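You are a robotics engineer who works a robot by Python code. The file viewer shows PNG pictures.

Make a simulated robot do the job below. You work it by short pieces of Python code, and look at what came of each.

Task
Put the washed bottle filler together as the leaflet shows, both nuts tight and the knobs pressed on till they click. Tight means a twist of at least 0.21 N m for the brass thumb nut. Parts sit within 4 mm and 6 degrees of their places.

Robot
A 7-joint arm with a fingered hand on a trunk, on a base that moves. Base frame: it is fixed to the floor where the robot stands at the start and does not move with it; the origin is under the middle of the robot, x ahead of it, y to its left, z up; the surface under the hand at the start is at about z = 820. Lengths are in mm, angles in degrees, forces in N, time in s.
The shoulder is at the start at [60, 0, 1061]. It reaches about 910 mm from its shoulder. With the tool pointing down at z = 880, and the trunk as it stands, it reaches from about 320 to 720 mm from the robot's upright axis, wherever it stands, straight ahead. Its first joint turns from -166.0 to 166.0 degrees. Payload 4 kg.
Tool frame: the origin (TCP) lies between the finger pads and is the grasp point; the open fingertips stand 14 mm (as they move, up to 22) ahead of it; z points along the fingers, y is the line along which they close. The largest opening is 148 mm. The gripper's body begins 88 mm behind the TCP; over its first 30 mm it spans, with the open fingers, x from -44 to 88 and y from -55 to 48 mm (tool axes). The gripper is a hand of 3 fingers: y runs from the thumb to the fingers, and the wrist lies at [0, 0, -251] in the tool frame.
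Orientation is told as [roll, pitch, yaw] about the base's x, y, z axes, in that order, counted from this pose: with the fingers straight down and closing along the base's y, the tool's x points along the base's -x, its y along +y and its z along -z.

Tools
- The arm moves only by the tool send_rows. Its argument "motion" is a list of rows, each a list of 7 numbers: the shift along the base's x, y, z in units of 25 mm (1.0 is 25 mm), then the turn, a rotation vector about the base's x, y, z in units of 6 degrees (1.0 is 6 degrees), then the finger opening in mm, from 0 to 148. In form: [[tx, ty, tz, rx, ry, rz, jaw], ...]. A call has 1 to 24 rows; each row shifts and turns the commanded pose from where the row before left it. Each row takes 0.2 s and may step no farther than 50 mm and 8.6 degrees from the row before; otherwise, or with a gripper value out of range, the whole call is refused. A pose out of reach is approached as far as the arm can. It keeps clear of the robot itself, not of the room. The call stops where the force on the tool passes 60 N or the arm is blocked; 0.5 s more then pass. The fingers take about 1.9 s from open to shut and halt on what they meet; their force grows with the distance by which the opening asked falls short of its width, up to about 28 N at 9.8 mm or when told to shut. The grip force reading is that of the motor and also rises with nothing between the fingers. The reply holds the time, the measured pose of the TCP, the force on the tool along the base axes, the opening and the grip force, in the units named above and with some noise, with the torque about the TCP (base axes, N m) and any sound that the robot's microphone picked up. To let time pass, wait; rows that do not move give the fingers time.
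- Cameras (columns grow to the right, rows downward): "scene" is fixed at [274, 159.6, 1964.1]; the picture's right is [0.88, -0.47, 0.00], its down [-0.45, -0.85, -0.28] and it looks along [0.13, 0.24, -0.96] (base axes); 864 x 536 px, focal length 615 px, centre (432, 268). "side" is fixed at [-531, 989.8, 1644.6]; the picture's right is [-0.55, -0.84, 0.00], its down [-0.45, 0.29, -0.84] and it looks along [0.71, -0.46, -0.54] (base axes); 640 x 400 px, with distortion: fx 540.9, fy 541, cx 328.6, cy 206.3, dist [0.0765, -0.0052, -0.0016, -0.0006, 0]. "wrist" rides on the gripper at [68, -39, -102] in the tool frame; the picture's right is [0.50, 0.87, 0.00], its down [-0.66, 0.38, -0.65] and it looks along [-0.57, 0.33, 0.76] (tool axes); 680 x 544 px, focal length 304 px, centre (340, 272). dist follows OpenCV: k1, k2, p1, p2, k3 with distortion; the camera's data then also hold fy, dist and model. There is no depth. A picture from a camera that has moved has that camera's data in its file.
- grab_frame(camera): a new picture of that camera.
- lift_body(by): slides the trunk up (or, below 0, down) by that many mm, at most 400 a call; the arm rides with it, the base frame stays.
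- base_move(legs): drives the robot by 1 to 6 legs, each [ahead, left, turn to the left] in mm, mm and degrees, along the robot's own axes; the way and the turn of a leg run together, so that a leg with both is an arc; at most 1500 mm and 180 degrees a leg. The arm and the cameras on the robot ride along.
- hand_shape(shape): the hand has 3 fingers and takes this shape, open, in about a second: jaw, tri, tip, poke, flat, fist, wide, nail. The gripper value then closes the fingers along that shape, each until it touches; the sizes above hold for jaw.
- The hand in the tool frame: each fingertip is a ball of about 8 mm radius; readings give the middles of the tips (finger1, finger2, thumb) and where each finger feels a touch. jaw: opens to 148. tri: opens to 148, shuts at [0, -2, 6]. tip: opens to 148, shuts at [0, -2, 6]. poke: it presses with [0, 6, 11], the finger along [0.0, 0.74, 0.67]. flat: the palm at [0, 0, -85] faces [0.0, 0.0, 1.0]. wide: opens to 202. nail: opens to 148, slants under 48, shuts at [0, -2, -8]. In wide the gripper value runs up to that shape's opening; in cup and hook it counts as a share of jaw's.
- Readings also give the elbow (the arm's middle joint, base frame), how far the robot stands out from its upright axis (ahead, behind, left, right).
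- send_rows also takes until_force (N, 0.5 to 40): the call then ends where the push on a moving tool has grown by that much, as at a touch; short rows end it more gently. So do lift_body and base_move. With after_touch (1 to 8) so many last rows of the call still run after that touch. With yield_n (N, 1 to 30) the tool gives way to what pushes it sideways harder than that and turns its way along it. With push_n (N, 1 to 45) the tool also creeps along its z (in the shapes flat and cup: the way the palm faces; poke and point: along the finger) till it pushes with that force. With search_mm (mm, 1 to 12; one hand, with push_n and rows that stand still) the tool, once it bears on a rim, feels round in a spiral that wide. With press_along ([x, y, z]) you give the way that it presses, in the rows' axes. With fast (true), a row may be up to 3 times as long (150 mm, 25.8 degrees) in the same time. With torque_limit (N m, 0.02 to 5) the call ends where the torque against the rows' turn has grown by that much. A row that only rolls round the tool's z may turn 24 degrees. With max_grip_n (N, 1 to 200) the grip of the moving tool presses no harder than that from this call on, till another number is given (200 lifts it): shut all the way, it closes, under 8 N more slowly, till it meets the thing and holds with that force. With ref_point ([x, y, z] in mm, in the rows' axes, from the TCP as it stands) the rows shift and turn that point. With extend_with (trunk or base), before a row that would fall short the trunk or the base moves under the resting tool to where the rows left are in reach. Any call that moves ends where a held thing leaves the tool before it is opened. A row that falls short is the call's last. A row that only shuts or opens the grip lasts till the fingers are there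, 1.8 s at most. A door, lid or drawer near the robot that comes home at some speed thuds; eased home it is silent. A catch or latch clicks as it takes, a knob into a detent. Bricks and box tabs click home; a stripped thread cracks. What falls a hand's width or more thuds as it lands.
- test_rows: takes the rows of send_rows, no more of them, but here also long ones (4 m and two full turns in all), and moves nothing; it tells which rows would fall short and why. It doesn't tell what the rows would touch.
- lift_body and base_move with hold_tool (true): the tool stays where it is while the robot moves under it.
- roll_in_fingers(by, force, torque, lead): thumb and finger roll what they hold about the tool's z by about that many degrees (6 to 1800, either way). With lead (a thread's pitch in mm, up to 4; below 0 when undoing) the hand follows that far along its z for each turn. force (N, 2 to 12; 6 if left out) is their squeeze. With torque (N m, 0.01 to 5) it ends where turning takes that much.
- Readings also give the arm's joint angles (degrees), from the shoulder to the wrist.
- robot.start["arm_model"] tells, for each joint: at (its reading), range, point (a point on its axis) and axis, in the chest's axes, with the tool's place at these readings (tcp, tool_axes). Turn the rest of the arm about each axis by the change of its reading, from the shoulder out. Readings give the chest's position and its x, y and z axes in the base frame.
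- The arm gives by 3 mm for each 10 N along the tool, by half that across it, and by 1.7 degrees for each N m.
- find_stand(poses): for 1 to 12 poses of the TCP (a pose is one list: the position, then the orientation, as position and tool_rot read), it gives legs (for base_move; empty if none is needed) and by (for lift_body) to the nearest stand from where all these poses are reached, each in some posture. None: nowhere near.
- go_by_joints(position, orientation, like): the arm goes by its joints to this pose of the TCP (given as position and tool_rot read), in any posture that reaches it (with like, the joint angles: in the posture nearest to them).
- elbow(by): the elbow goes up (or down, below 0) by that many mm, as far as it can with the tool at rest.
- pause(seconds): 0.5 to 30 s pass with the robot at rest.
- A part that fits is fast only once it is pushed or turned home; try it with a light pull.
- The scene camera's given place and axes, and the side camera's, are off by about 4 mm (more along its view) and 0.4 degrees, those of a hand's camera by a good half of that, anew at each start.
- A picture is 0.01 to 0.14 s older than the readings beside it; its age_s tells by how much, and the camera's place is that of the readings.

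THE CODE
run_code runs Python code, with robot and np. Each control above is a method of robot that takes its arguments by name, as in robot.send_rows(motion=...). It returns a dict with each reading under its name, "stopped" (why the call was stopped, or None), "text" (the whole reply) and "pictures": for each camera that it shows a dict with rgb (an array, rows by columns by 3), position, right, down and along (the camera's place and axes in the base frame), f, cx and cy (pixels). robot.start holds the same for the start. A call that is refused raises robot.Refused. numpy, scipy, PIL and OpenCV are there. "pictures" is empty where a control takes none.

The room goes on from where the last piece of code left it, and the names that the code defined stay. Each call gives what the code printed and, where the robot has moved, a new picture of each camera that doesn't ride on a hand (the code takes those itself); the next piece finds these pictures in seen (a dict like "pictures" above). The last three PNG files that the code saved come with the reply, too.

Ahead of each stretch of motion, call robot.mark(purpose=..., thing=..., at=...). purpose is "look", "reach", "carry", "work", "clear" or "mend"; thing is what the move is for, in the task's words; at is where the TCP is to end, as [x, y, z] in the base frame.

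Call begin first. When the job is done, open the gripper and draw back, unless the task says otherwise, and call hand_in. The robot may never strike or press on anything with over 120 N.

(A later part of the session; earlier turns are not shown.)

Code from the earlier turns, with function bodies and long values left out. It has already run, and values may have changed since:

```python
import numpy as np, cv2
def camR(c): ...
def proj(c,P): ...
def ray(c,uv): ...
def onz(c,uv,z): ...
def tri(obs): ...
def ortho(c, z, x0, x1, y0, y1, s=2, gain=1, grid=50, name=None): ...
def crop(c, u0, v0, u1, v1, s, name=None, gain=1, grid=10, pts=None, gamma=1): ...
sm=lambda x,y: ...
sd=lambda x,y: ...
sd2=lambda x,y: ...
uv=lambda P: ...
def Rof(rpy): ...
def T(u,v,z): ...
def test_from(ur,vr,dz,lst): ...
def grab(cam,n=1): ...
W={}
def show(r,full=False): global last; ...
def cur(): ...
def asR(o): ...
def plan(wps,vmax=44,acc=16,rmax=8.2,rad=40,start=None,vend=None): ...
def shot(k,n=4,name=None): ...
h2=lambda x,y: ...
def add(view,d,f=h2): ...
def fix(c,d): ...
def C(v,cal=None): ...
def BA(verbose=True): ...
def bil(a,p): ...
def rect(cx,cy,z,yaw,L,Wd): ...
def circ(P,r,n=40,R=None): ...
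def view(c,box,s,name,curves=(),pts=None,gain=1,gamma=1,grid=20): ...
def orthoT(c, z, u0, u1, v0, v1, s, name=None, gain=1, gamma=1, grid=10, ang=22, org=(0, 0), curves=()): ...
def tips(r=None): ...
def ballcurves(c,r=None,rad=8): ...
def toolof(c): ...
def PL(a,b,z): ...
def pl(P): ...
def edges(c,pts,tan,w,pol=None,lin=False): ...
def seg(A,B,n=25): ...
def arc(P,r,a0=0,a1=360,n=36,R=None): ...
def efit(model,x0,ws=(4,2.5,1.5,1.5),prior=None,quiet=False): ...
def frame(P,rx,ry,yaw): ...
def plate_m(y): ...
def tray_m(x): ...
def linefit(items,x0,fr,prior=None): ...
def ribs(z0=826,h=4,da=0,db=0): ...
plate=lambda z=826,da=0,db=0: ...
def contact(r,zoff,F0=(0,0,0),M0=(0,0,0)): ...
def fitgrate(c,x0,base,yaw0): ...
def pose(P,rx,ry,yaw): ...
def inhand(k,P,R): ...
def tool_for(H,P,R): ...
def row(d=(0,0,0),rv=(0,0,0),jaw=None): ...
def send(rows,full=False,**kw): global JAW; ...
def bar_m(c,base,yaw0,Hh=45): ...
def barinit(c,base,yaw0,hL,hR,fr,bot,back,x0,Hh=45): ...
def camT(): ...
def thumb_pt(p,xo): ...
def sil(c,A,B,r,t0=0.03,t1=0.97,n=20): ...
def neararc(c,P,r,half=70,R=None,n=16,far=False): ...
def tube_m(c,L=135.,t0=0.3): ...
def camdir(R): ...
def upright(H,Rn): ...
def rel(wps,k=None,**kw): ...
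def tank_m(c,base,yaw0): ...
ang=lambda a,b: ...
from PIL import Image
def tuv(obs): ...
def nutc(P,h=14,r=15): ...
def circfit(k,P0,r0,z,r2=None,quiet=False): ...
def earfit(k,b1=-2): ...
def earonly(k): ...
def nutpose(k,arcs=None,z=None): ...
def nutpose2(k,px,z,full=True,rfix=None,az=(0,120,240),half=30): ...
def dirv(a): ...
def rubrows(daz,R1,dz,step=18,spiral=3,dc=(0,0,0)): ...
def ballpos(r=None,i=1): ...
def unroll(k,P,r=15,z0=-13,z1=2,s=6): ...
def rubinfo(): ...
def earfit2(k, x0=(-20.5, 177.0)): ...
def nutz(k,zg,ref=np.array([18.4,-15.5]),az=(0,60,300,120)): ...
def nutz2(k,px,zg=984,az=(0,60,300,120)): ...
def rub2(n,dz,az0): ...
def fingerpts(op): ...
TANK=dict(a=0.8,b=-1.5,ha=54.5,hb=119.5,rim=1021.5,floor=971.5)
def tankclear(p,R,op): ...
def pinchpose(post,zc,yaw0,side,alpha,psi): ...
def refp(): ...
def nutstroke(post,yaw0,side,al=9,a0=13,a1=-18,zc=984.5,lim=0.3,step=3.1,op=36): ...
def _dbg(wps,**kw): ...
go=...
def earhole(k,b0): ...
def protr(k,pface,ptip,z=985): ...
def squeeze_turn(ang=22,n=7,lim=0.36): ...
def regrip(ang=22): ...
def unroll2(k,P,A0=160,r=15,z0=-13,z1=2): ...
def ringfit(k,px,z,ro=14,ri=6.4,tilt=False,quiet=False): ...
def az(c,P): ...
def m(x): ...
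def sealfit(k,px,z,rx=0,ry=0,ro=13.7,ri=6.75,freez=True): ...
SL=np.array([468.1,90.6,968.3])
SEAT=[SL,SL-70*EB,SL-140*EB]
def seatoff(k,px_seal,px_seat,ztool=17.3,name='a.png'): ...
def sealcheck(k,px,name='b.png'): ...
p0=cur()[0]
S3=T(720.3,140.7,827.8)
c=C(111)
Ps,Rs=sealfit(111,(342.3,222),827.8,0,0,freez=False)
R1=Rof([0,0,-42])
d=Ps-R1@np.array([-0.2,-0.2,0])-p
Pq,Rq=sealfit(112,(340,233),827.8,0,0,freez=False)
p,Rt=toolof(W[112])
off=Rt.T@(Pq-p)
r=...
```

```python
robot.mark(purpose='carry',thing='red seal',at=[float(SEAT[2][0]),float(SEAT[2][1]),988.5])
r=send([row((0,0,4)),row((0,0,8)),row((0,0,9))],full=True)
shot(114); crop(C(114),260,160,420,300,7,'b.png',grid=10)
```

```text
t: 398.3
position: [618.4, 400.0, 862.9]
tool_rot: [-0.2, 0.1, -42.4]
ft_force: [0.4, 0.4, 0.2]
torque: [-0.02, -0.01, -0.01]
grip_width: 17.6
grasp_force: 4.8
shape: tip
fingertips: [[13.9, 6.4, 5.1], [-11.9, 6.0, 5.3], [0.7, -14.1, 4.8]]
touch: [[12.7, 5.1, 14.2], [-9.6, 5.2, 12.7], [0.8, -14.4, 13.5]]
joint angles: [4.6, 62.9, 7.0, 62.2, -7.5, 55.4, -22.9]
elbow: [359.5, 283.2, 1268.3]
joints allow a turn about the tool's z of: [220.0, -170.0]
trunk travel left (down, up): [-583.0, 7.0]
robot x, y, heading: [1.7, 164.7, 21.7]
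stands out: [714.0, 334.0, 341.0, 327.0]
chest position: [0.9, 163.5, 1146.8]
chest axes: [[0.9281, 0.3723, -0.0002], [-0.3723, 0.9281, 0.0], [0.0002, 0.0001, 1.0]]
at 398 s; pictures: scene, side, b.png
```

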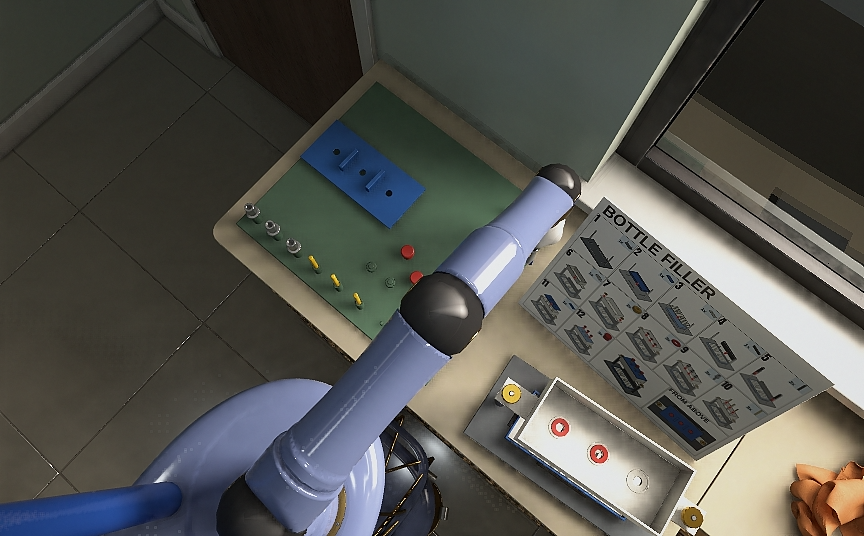

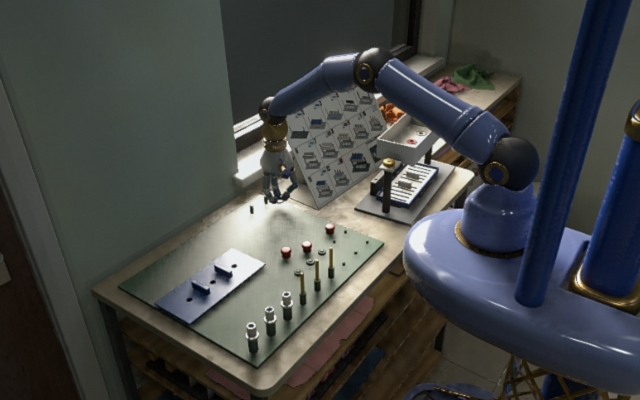

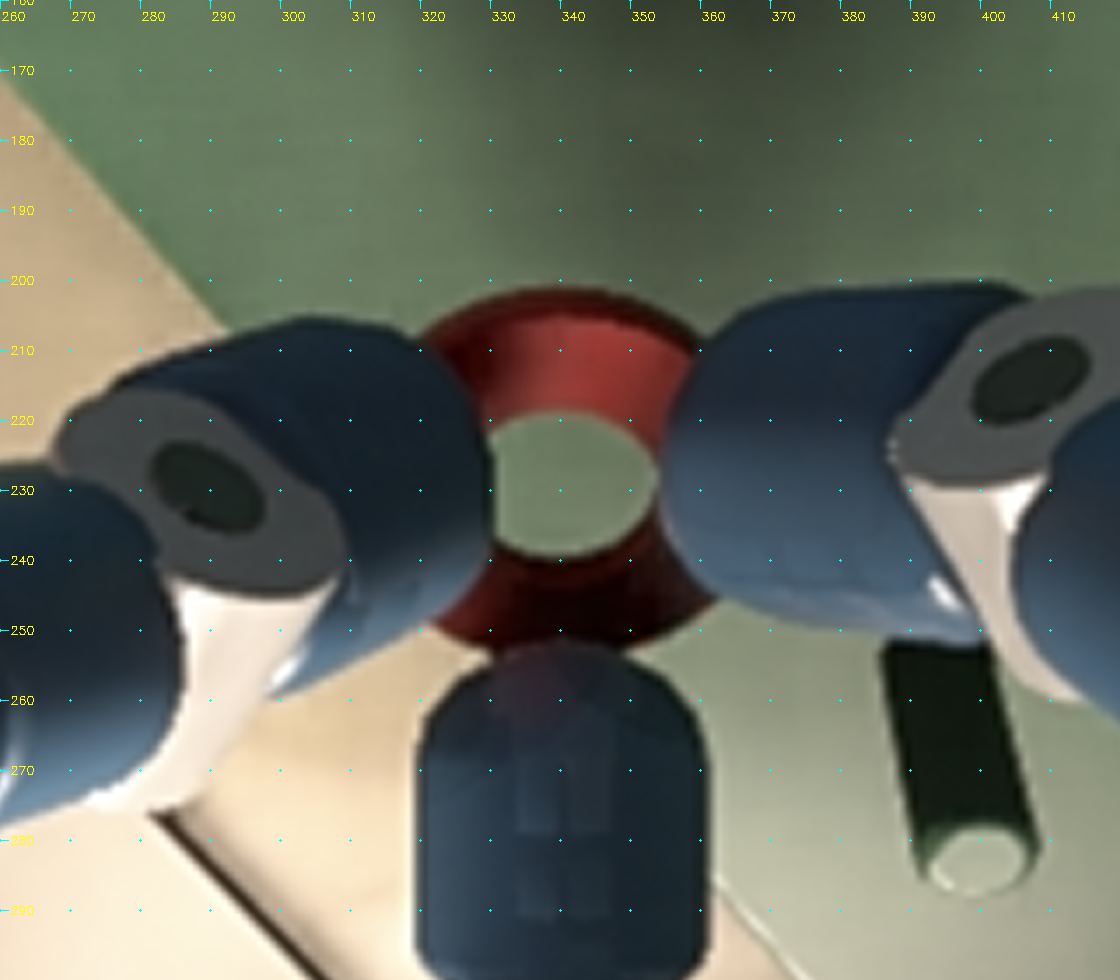

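```python
c=C(114); p,Rt=toolof(W[114]); o=Rt.T@(onz(c,(339.7,230.7),p[2]-17.5)-p); print(o)
R1=Rof([0,0,-33]); tg=SEAT[2]-R1@np.array([o[0],o[1],0]); print(tankclear(np.array([tg[0],tg[1],988]),R1,20))
p0=cur()[0]
r=go([(T(712,150,930),-42),(T(585,110,1055),-38),(np.array([tg[0],tg[1],1066]),-33),(np.array([tg[0],tg[1],1004]),-33)],vmax=40,acc=11,rad=35)
shot(115); crop(C(115),270,160,410,290,8,'b.png',grid=10)
```

```text
[ 0.95503723 -1.81162457 17.50470183]
-3.359704406961111
t 403.0 stop None pos [534.8, -33.2, 1003.6] uv [ 483.4 -231.1 1003.6] rot [0.3, 0.4, -32.6] F [-0.2, 0.3, 0.6] M [0.01, 0.02, 0.03] w 17.6 g 5.0
    {'touch': [[14.3, 3.3, 13.1], [-10.7, 4.5, 12.9], [1.0, -14.0, 13.1]], "joints allow a turn about the tool's z of": [290.0, -130.0]}
at 403 s; pictures: scene, side, b.png
```

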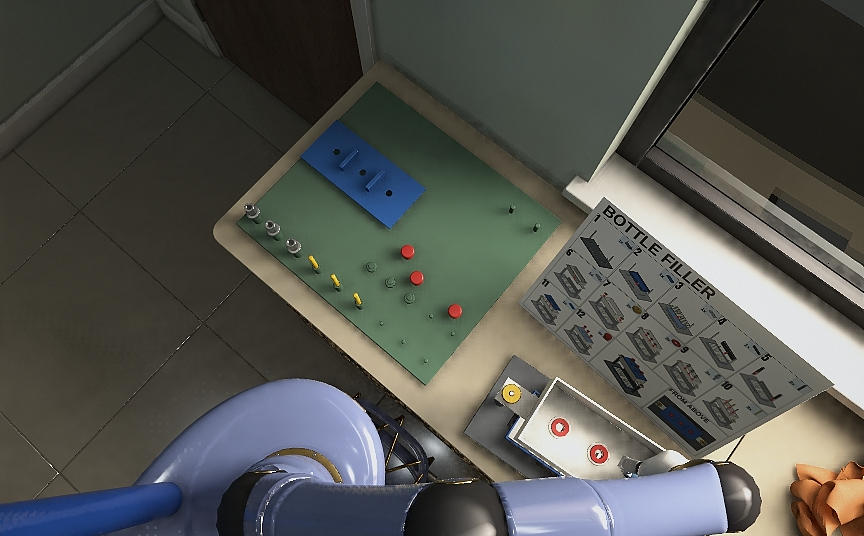

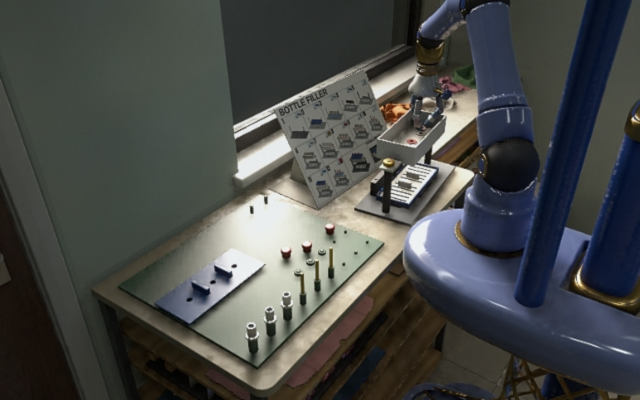

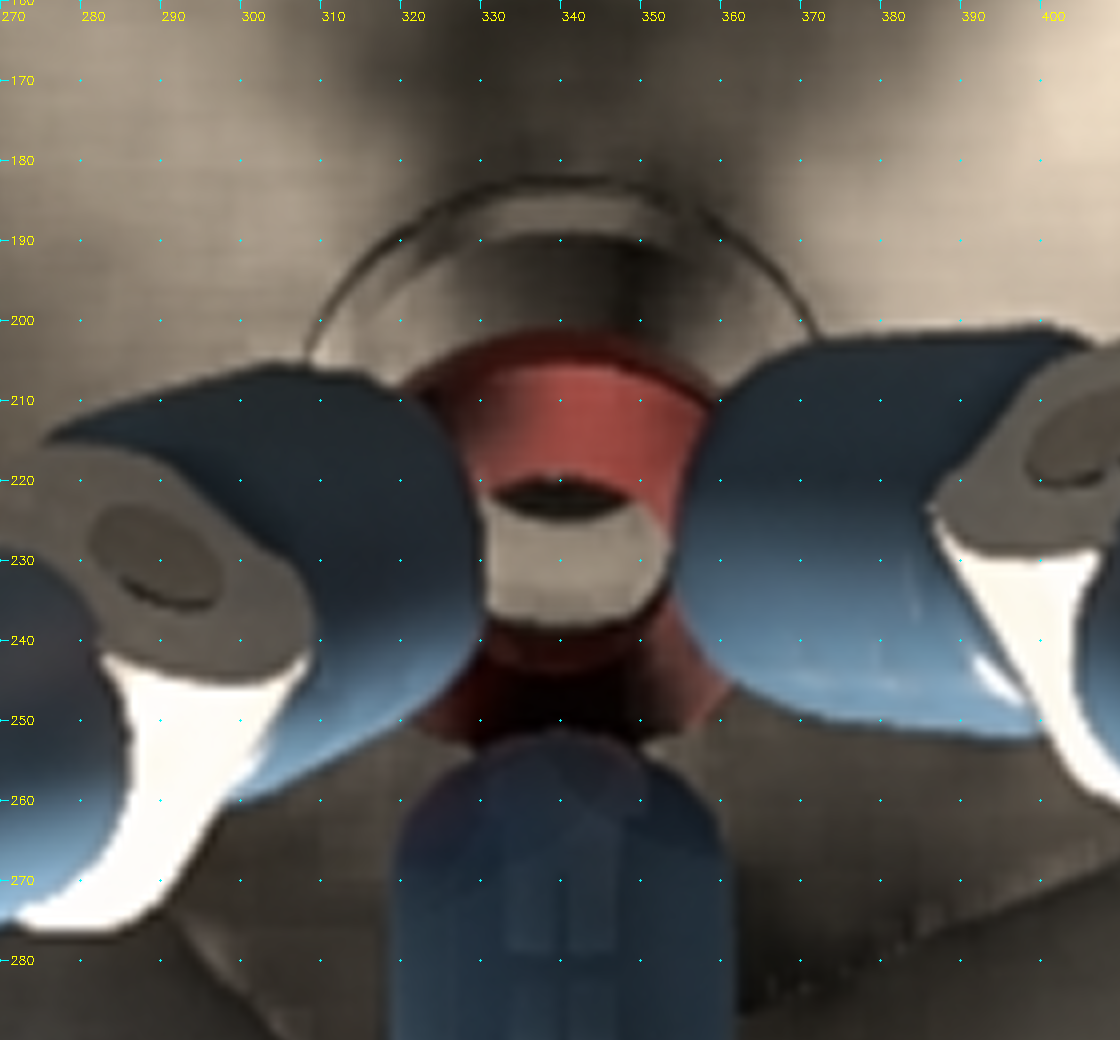

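```python
Ph,Pq=seatoff(115,(340,231),(340,214),ztool=17.3)
print(TANK, pl(Ph), pl(SL))
p,Rt=toolof(W[115]); tg=p+(Ph-Pq); 
for yaw in (-43,-38,-33,-28,-23): print(yaw,[round(tankclear(np.array([tg[0],tg[1],988.5]),Rof([0,0,yaw]),op),1) for op in (18,24,29)])
p2,R2=toolof(W[102]); print('left actual',[round(tankclear(p2,R2,op),1) for op in (18,24,29)])
Image.fromarray(W[115]['rgb']).resize((1360,1088),Image.LANCZOS).save('b.png')
```

```text
fit [533.27 -34.13] inl 26/46 med 0.06
fit [531.02 -34.34] inl 26/64 med 0.21
tcp [ 532.78193656  -33.64085536 1005.38276454] [ 534.8  -33.2 1003.6] seat [533.2708015  -34.12539366 968.3       ] seal [531.02331579 -34.33819604 988.08276454] shift [2.24748571 0.21280239]
{'a': 0.8, 'b': -0.3, 'ha': 54.5, 'hb': 119.5, 'rim': 1021.5, 'floor': 971.5} [  2.44 -71.39 968.3 ] [  1.    69.33 968.3 ]
-43 [np.float64(-1.0), np.float64(-2.2), np.float64(-3.0)]
-38 [np.float64(-1.8), np.float64(-3.0), np.float64(-3.8)]
-33 [np.float64(-3.7), np.float64(-4.8), np.float64(-5.6)]
-28 [np.float64(-5.2), np.float64(-6.4), np.float64(-7.3)]
-23 [np.float64(-6.4), np.float64(-7.6), np.float64(-8.5)]
left actual [np.float64(-0.6), np.float64(-1.9), np.float64(-2.7)]
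at 403 s; pictures: a.png, b.png
```

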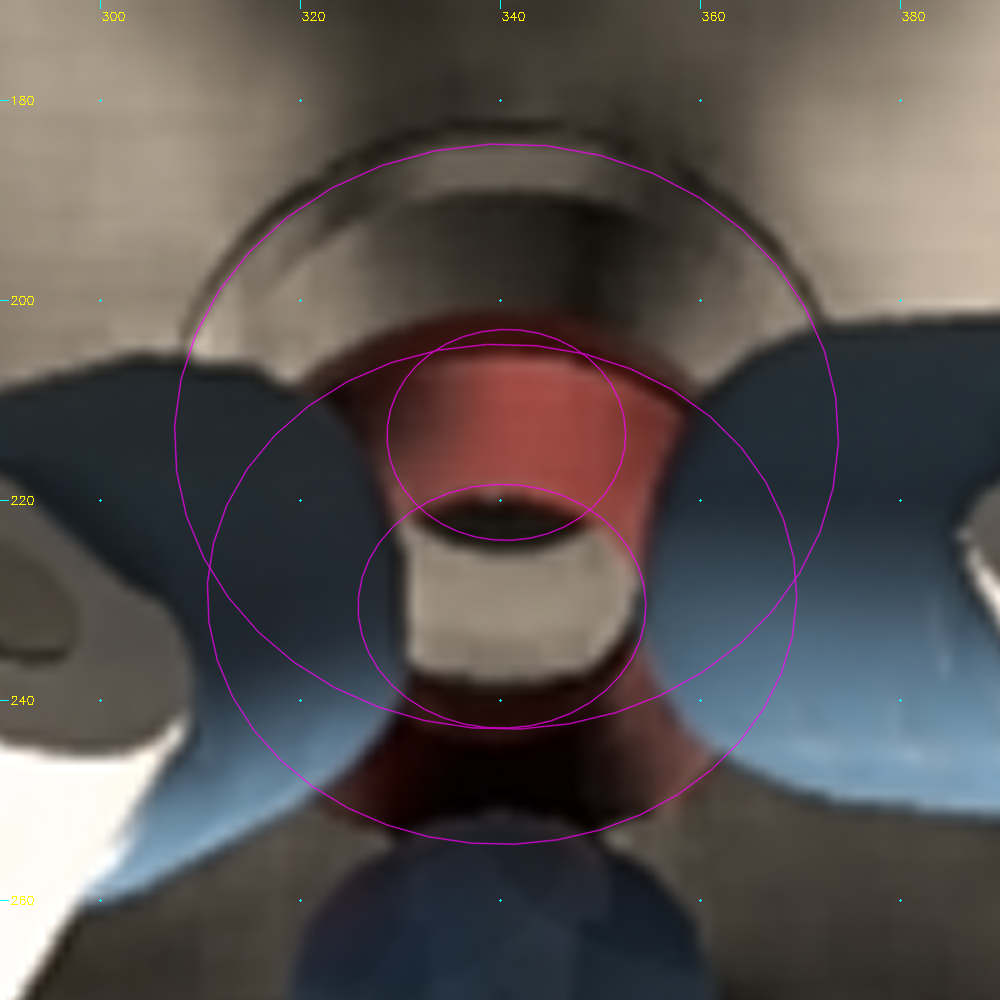

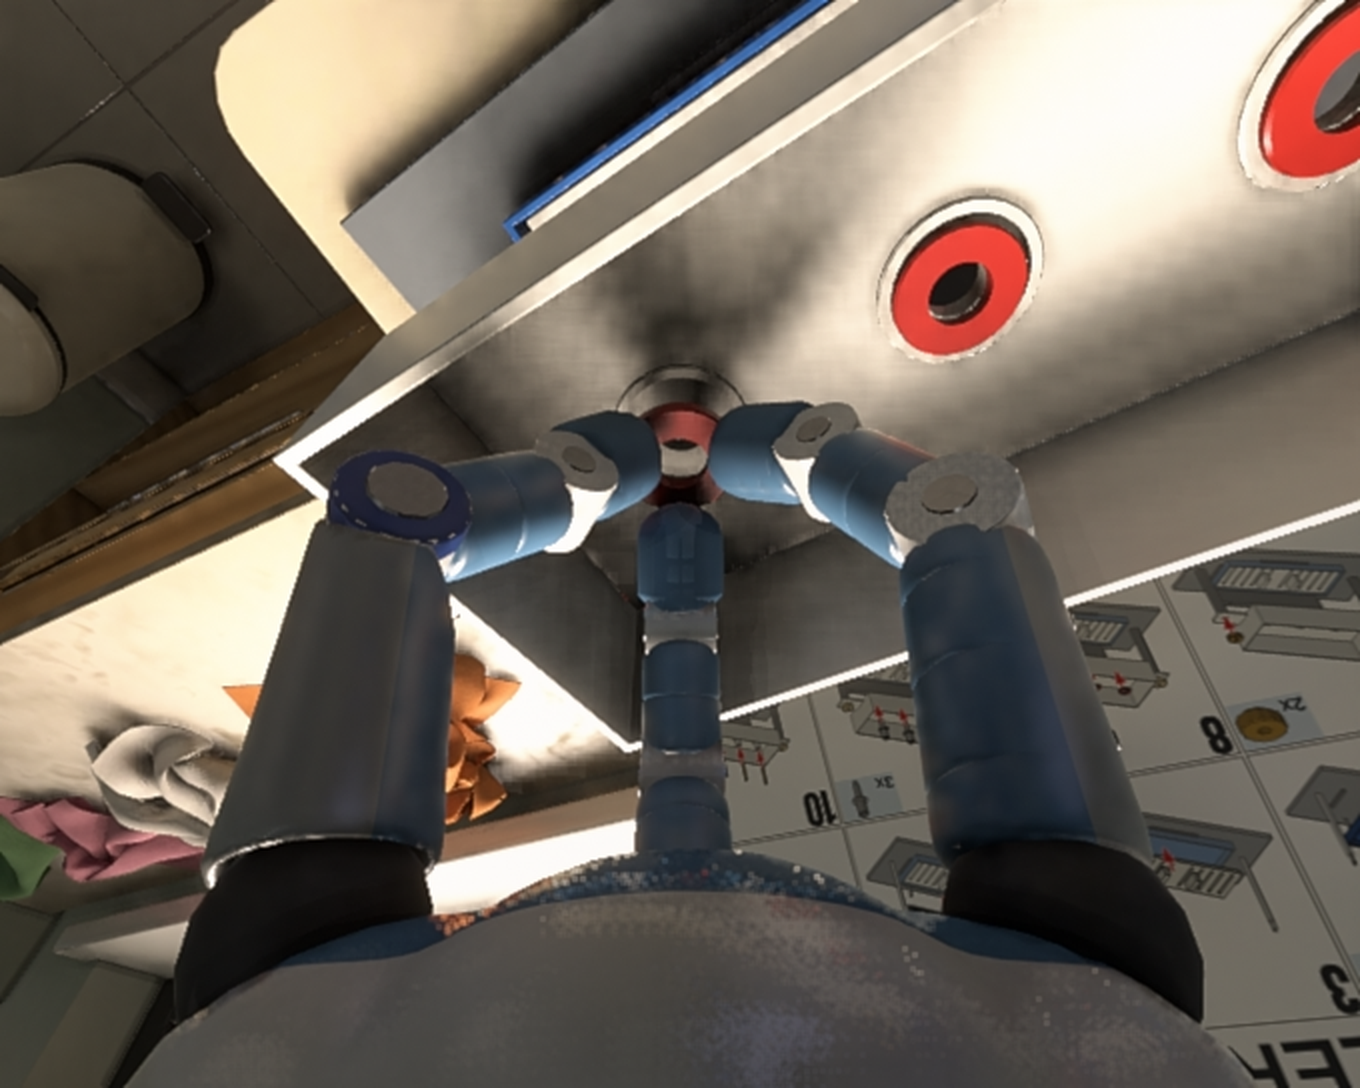

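```python
r=send([row((0.9,0.2,-5),(0,0,-2.2)),row((0.7,0.1,-4),(0,0,-2)),row((0,0,-3)),row((0,0,-2)),row((0,0,-1.5)),row((0,0,-1.5)),row((0,0,-1.5))],full=True,until_force=2)
shot(116)
crop(C(116),290,180,390,270,11,'b.png',grid=10,gamma=0.6)
```

```text
t: 404.5
position: [536.7, -33.0, 991.0]
tool_rot: [0.3, 0.2, -37.0]
ft_force: [0.0, 0.8, -0.4]
torque: [0.0, 0.01, 0.02]
grip_width: 17.6
grasp_force: 4.6
shape: tip
fingertips: [[14.0, 7.0, 5.0], [-11.9, 6.0, 5.3], [-1.4, -14.8, 5.2]]
touch: [[12.8, 3.8, 13.9], [-11.2, 4.0, 13.1], [1.9, -15.7, 14.2]]
joint angles: [47.6, 38.5, 1.5, 84.7, -0.6, 57.1, -77.3]
elbow: [271.1, 81.9, 1388.8]
joints allow a turn about the tool's z of: [290.0, -130.0]
trunk travel left (down, up): [-583.0, 7.0]
robot x, y, heading: [1.7, 164.7, 21.7]
stands out: [479.0, 334.0, 341.0, 440.0]
chest position: [0.8, 163.3, 1146.8]
chest axes: [[0.9281, 0.3723, 0.0], [-0.3723, 0.9281, 0.0], [0.0, 0.0, 1.0]]
stopped in row 5: the force on the tool changed by as much as was asked; the commanded pose now lies on the row's line, as far along as the tool got
at 405 s; pictures: scene, side, b.png
```

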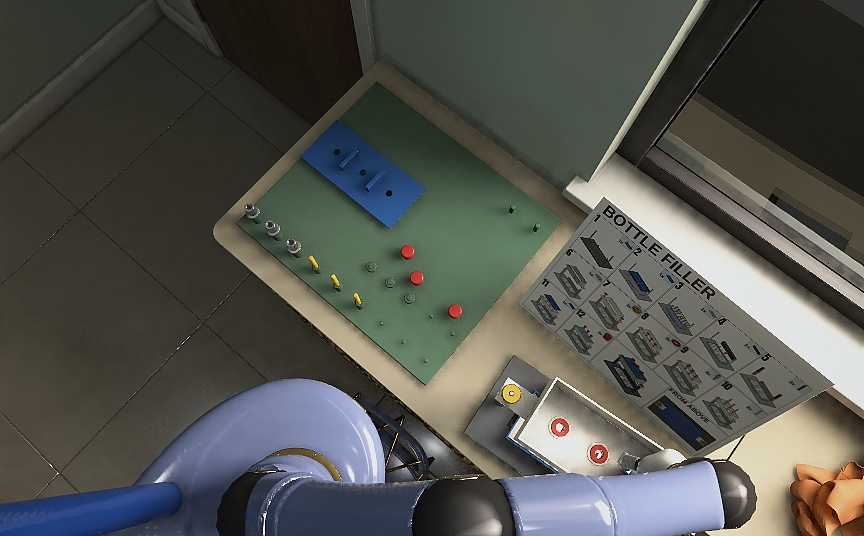

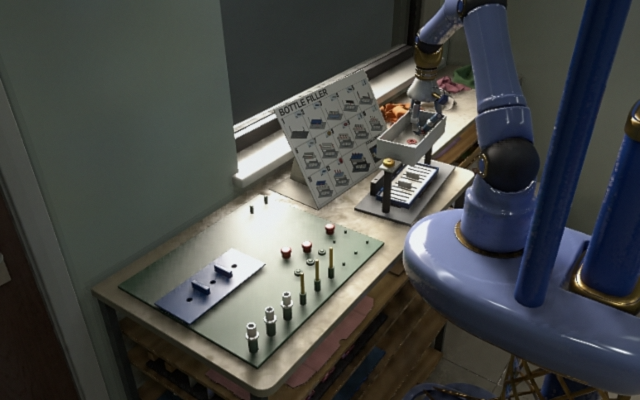

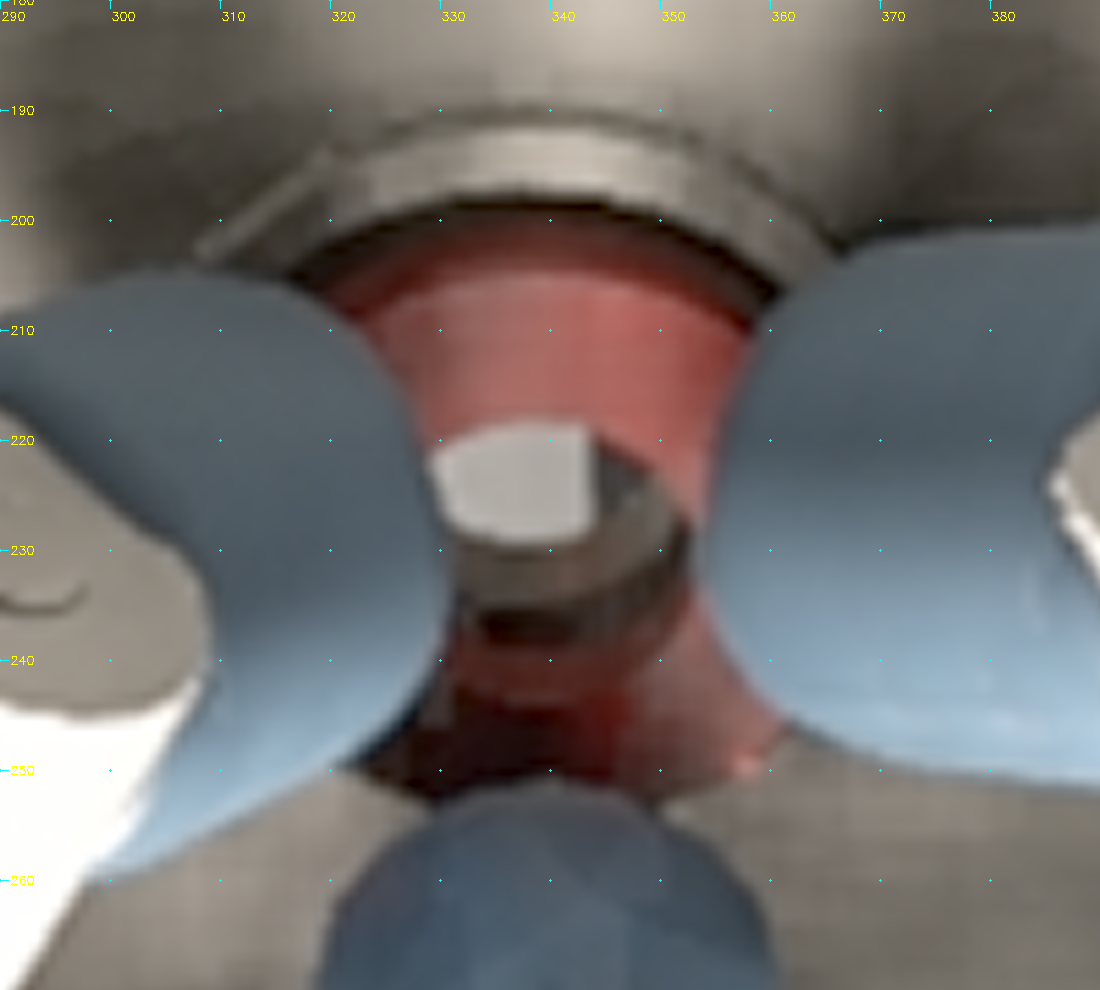

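```python
c=C(116); p,Rt=toolof(W[116]); print(p)
P0=onz(c,(339,224),970.3); a0=az(c,P0)
def m(x):
    P=np.array([x[0],x[1],970.3]); return [(c,arc(P,17,a0-35,a0+45,20)),(c,arc(P,14.65,a0-40,a0+40,20)),(c,arc(P-[0,0,2],6.2,a0+110,a0+220,14))]
xr=efit(m,P0[:2],ws=(2,1.5,1,1)); Pr=np.array([*xr,970.3])
for z in (971.7,973,973.7):
    P1=onz(c,(339.5,230.5),z)
    def m2(x):
        P=np.array([x[0],x[1],z]); return [(c,arc(P,13.7,a0-30,a0+30,14)),(c,arc(P,13.7,a0+135,a0+158,8)),(c,arc(P,13.7,a0+202,a0+225,8)),(c,arc(P,6.7,a0-40,a0+60,12))]
    y=efit(m2,P1[:2],ws=(1.5,1,1)); print(z,xr-y)
view(c,(290,180,390,270),11,'a.png',[circ(Pr,17),circ(Pr,14.65),circ(Pr-[0,0,2],6.2),circ([*y,z],13.7),circ([*y,z],6.7)],gamma=0.6)
```

```text
[534.17351029 -34.01563475 991.0478435 ]
fit [531.39 -35.37] inl 43/54 med 0.18
fit [533.62 -35.24] inl 27/42 med 0.22
971.7 [-2.22956017 -0.12724447]
fit [532.94 -35.14] inl 35/42 med 0.22
973 [-1.54860842 -0.22746617]
fit [532.56 -35.08] inl 34/42 med 0.17
973.7 [-1.1714346  -0.28589569]
at 405 s; pictures: a.png
```

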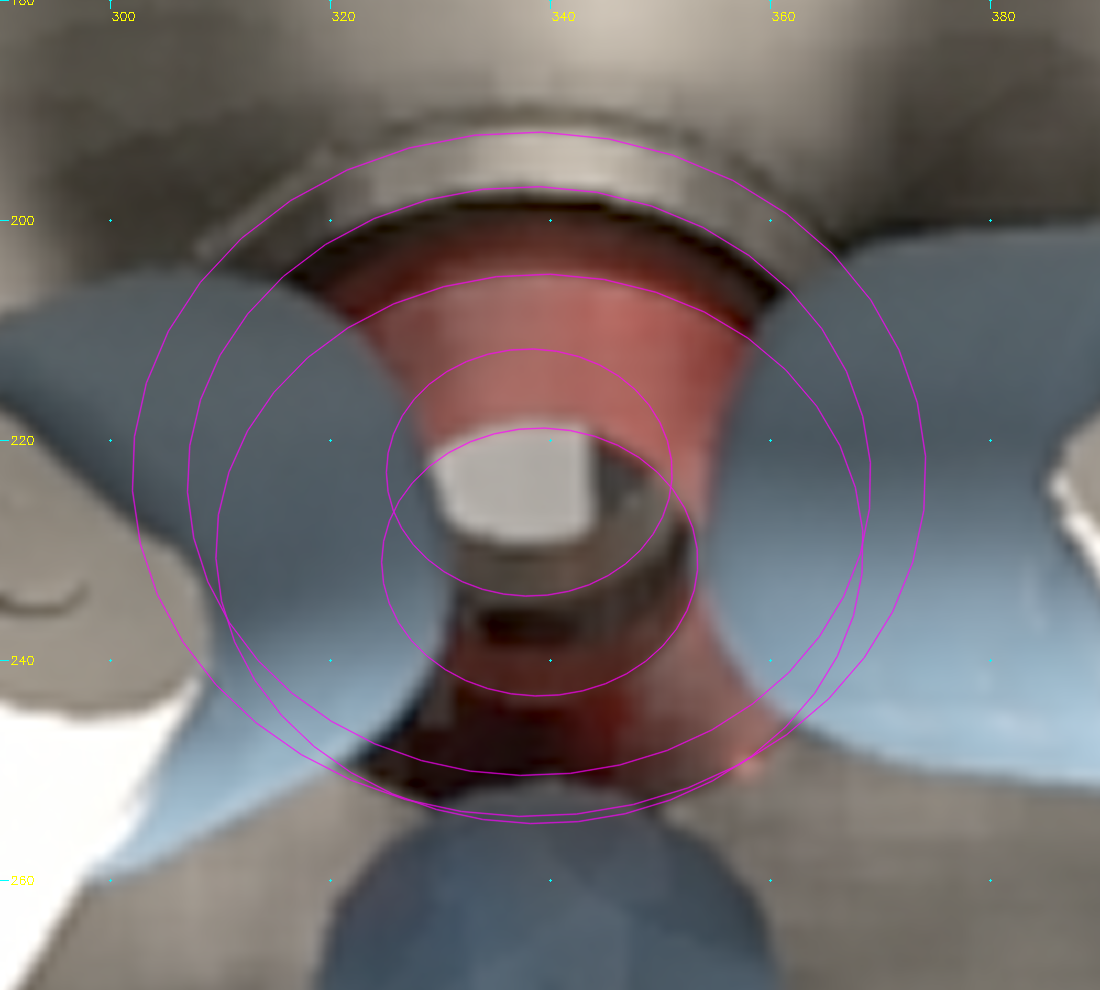

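```python
r=send([row((-1.1,-0.25,0)),row((0,0,-1)),row((0,0,-1)),row((0,0,-1)),row((0,0,-1)),row((0,0,-1))],full=True,until_force=2.5)
shot(117)
crop(C(117),290,180,390,270,11,'b.png',grid=10,gamma=0.6)
```

```text
t: 406.1
position: [535.5, -34.4, 988.9]
tool_rot: [0.4, 0.5, -37.0]
ft_force: [0.0, 0.1, 2.3]
torque: [0.0, 0.03, 0.0]
grip_width: 17.6
grasp_force: 5.4
shape: tip
fingertips: [[13.0, 7.3, 4.8], [-11.9, 6.0, 5.3], [-1.4, -14.8, 5.2]]
touch: [[13.4, 3.6, 14.1], [-11.9, 3.7, 14.1], [1.7, -15.8, 12.7]]
joint angles: [47.6, 38.5, 1.5, 84.9, -0.6, 56.9, -77.3]
elbow: [271.1, 81.9, 1388.8]
joints allow a turn about the tool's z of: [290.0, -130.0]
trunk travel left (down, up): [-583.0, 7.0]
robot x, y, heading: [1.7, 164.7, 21.7]
stands out: [478.0, 334.0, 341.0, 440.0]
chest position: [0.7, 163.3, 1146.8]
chest axes: [[0.9281, 0.3723, 0.0], [-0.3723, 0.9281, 0.0], [0.0, 0.0, 1.0]]
stopped in row 6: the force on the tool changed by as much as was asked; the commanded pose now lies on the row's line, as far along as the tool got
at 406 s; pictures: scene, side, b.png
```

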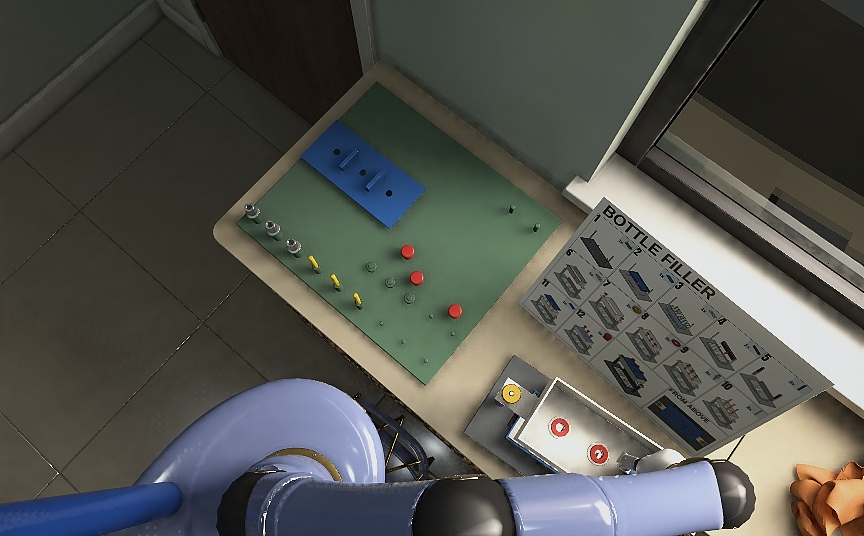

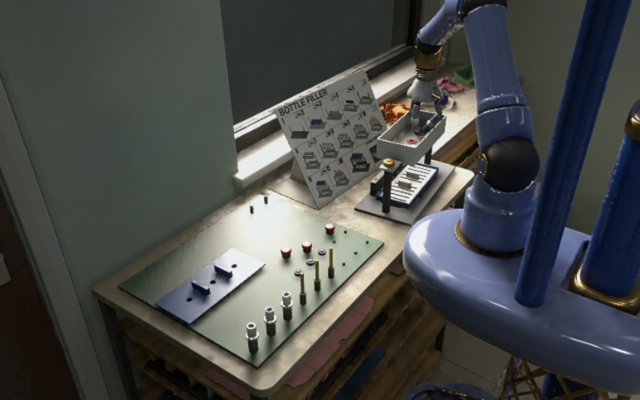

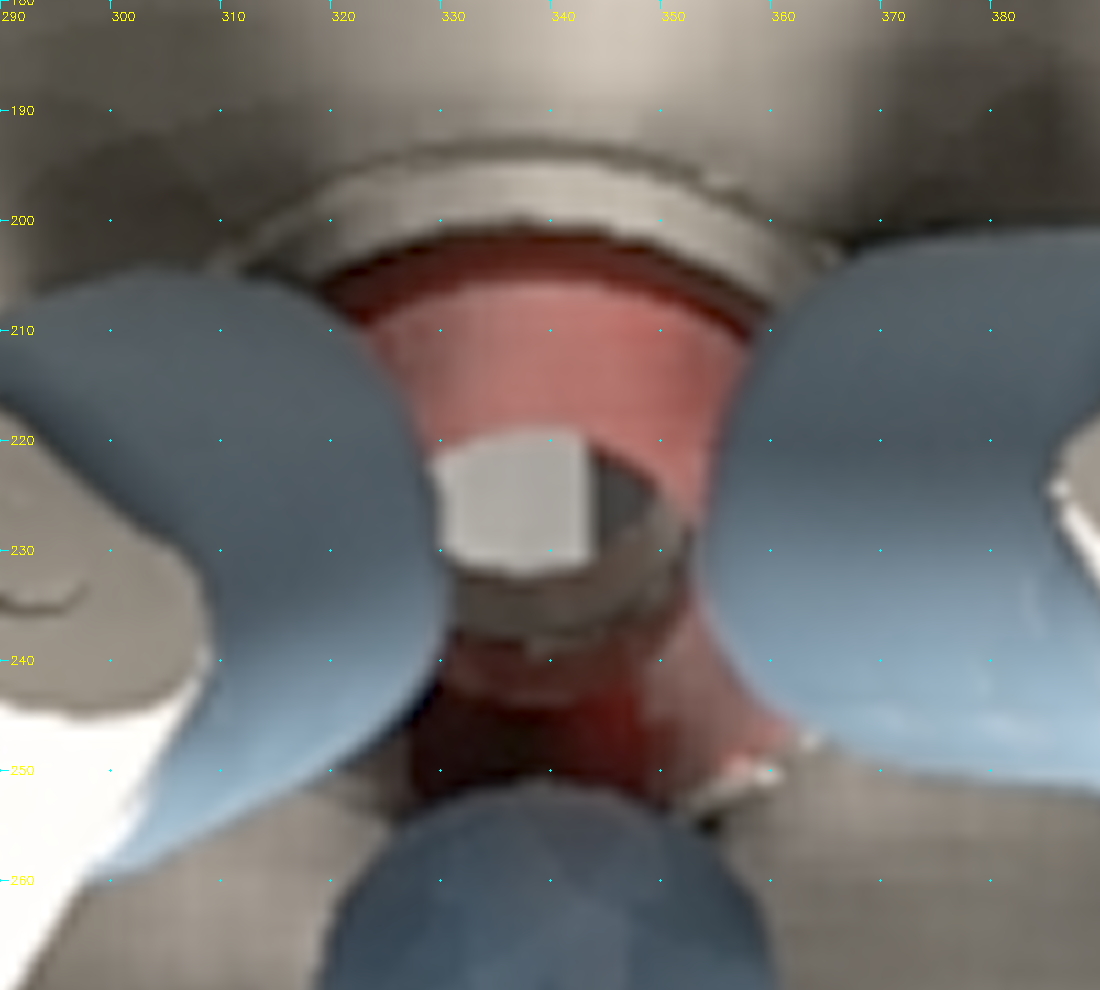

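```python
p0=cur()[0]
robot.mark(purpose='clear',thing='red seal',at=[float(p0[0]),float(p0[1]),1030])
r=send([row(jaw=30)])
shot(118)
Pr,Ps=sealcheck(118,(339.5,231.5))
crop(C(118),290,180,390,270,11,'a.png',grid=0,gamma=0.6)
```

```text
t 407.4 stop None pos [535.2, -34.5, 989.2] uv [ 483.3 -232.5  989.2] rot [0.5, 0.2, -37.0] F [-1.7, -0.7, 2.8] M [0.01, -0.18, -0.02] w 31.2 g 0.0
    {'mean force': [-0.44, -0.2, 0.96], "joints allow a turn about the tool's z of": [290.0, -130.0]}
fit [533.98 -34.63  17.03  14.61] inl 64/70 med 0.10
fit [ 5.3435e+02 -3.5600e+01  9.7170e+02 -3.0000e-01  3.9000e-01] inl 77/90 med 0.14
ring [533.98092358 -34.62757637 970.3       ] seal offset [ 0.36560607 -0.9748418 ] tilt 0.49186168636485383
at 407 s; pictures: scene, side, b.png, a.png
```

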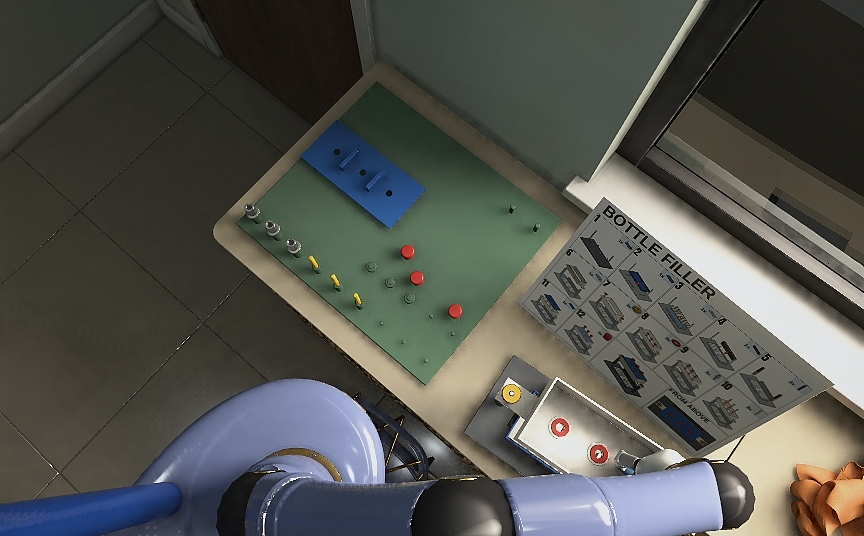

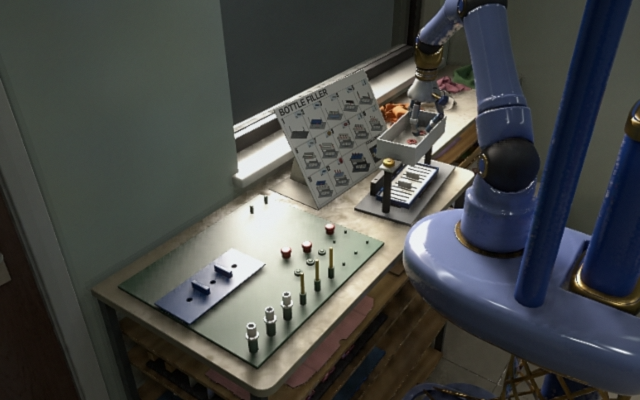

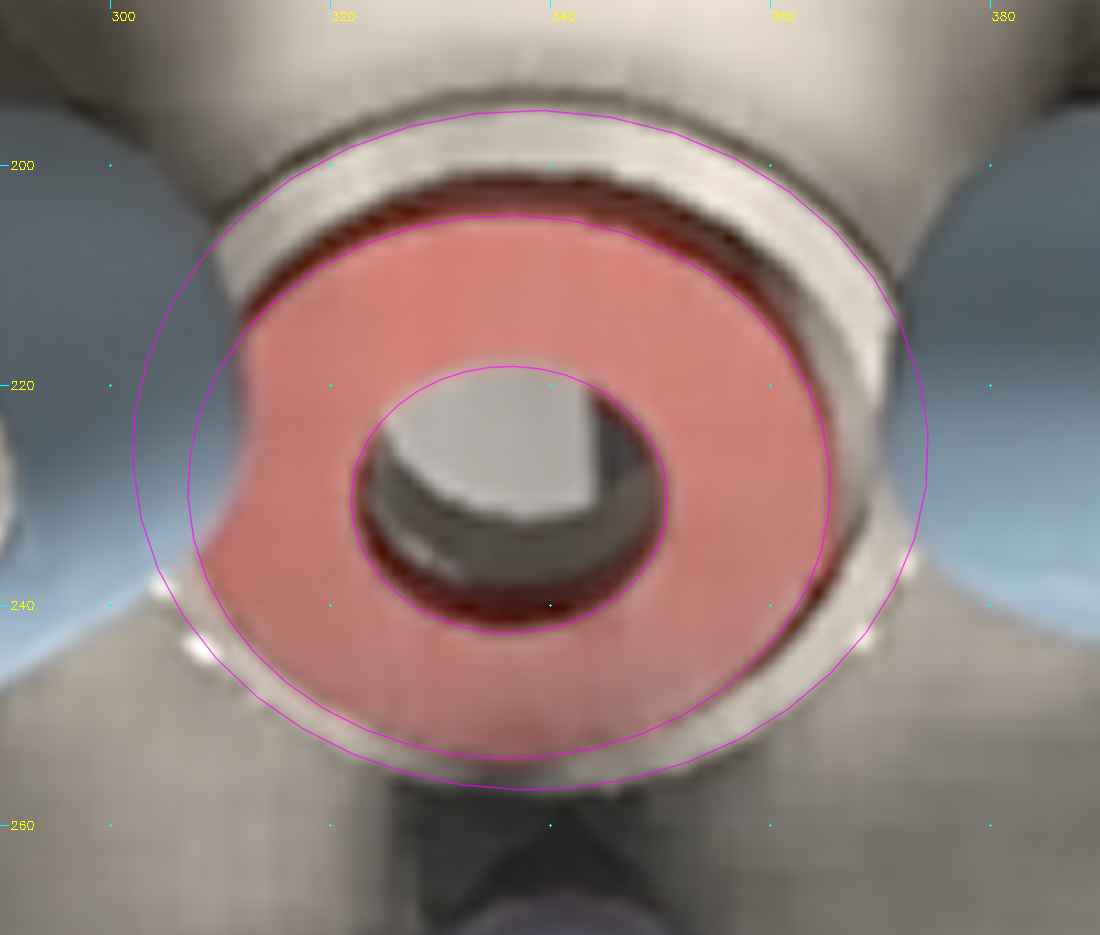

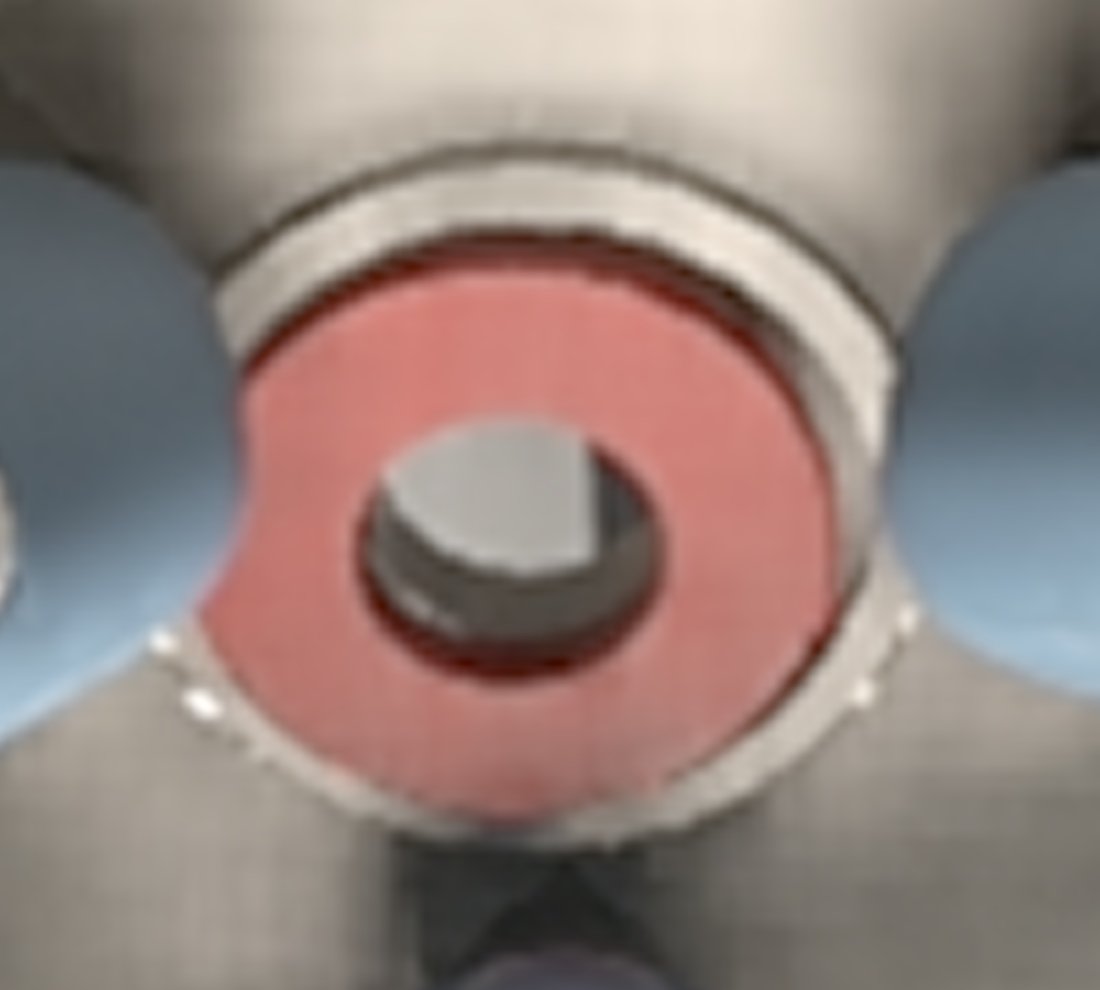

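```python
p0=cur()[0]; N3=T(428.3,473,890)
SEAT=[np.array([468.0,90.7,968.3]),np.array([499.7,27.9,968.3]),np.array([532.6,-34.6,968.3])]
robot.mark(purpose='reach',thing='steel nozzle',at=[float(N3[0]),float(N3[1]),891.0])
r=go([(np.array([p0[0]-0.5,p0[1],1030]),-37,30),(np.array([p0[0]-0.5,p0[1],1072]),-37,30),(T(450,250,1060),-33,34),(T(428.3,473,1000),-33,34),(T(428.3,473,918),-33,34)],rad=40)
shot(119,name='a.png')
crop(C(119),270,130,410,280,7,'b.png',grid=10)
```

```text
t 412.3 stop None pos [219.4, 601.2, 916.9] uv [428.6 475.2 916.9] rot [-0.3, -0.2, -33.2] F [0.7, 0.1, 0.0] M [-0.02, -0.01, 0.01] w 35.0 g 0.0
    {"joints allow a turn about the tool's z of": [210.0, -230.0]}
at 412 s; pictures: scene, side, a.png, b.png
```

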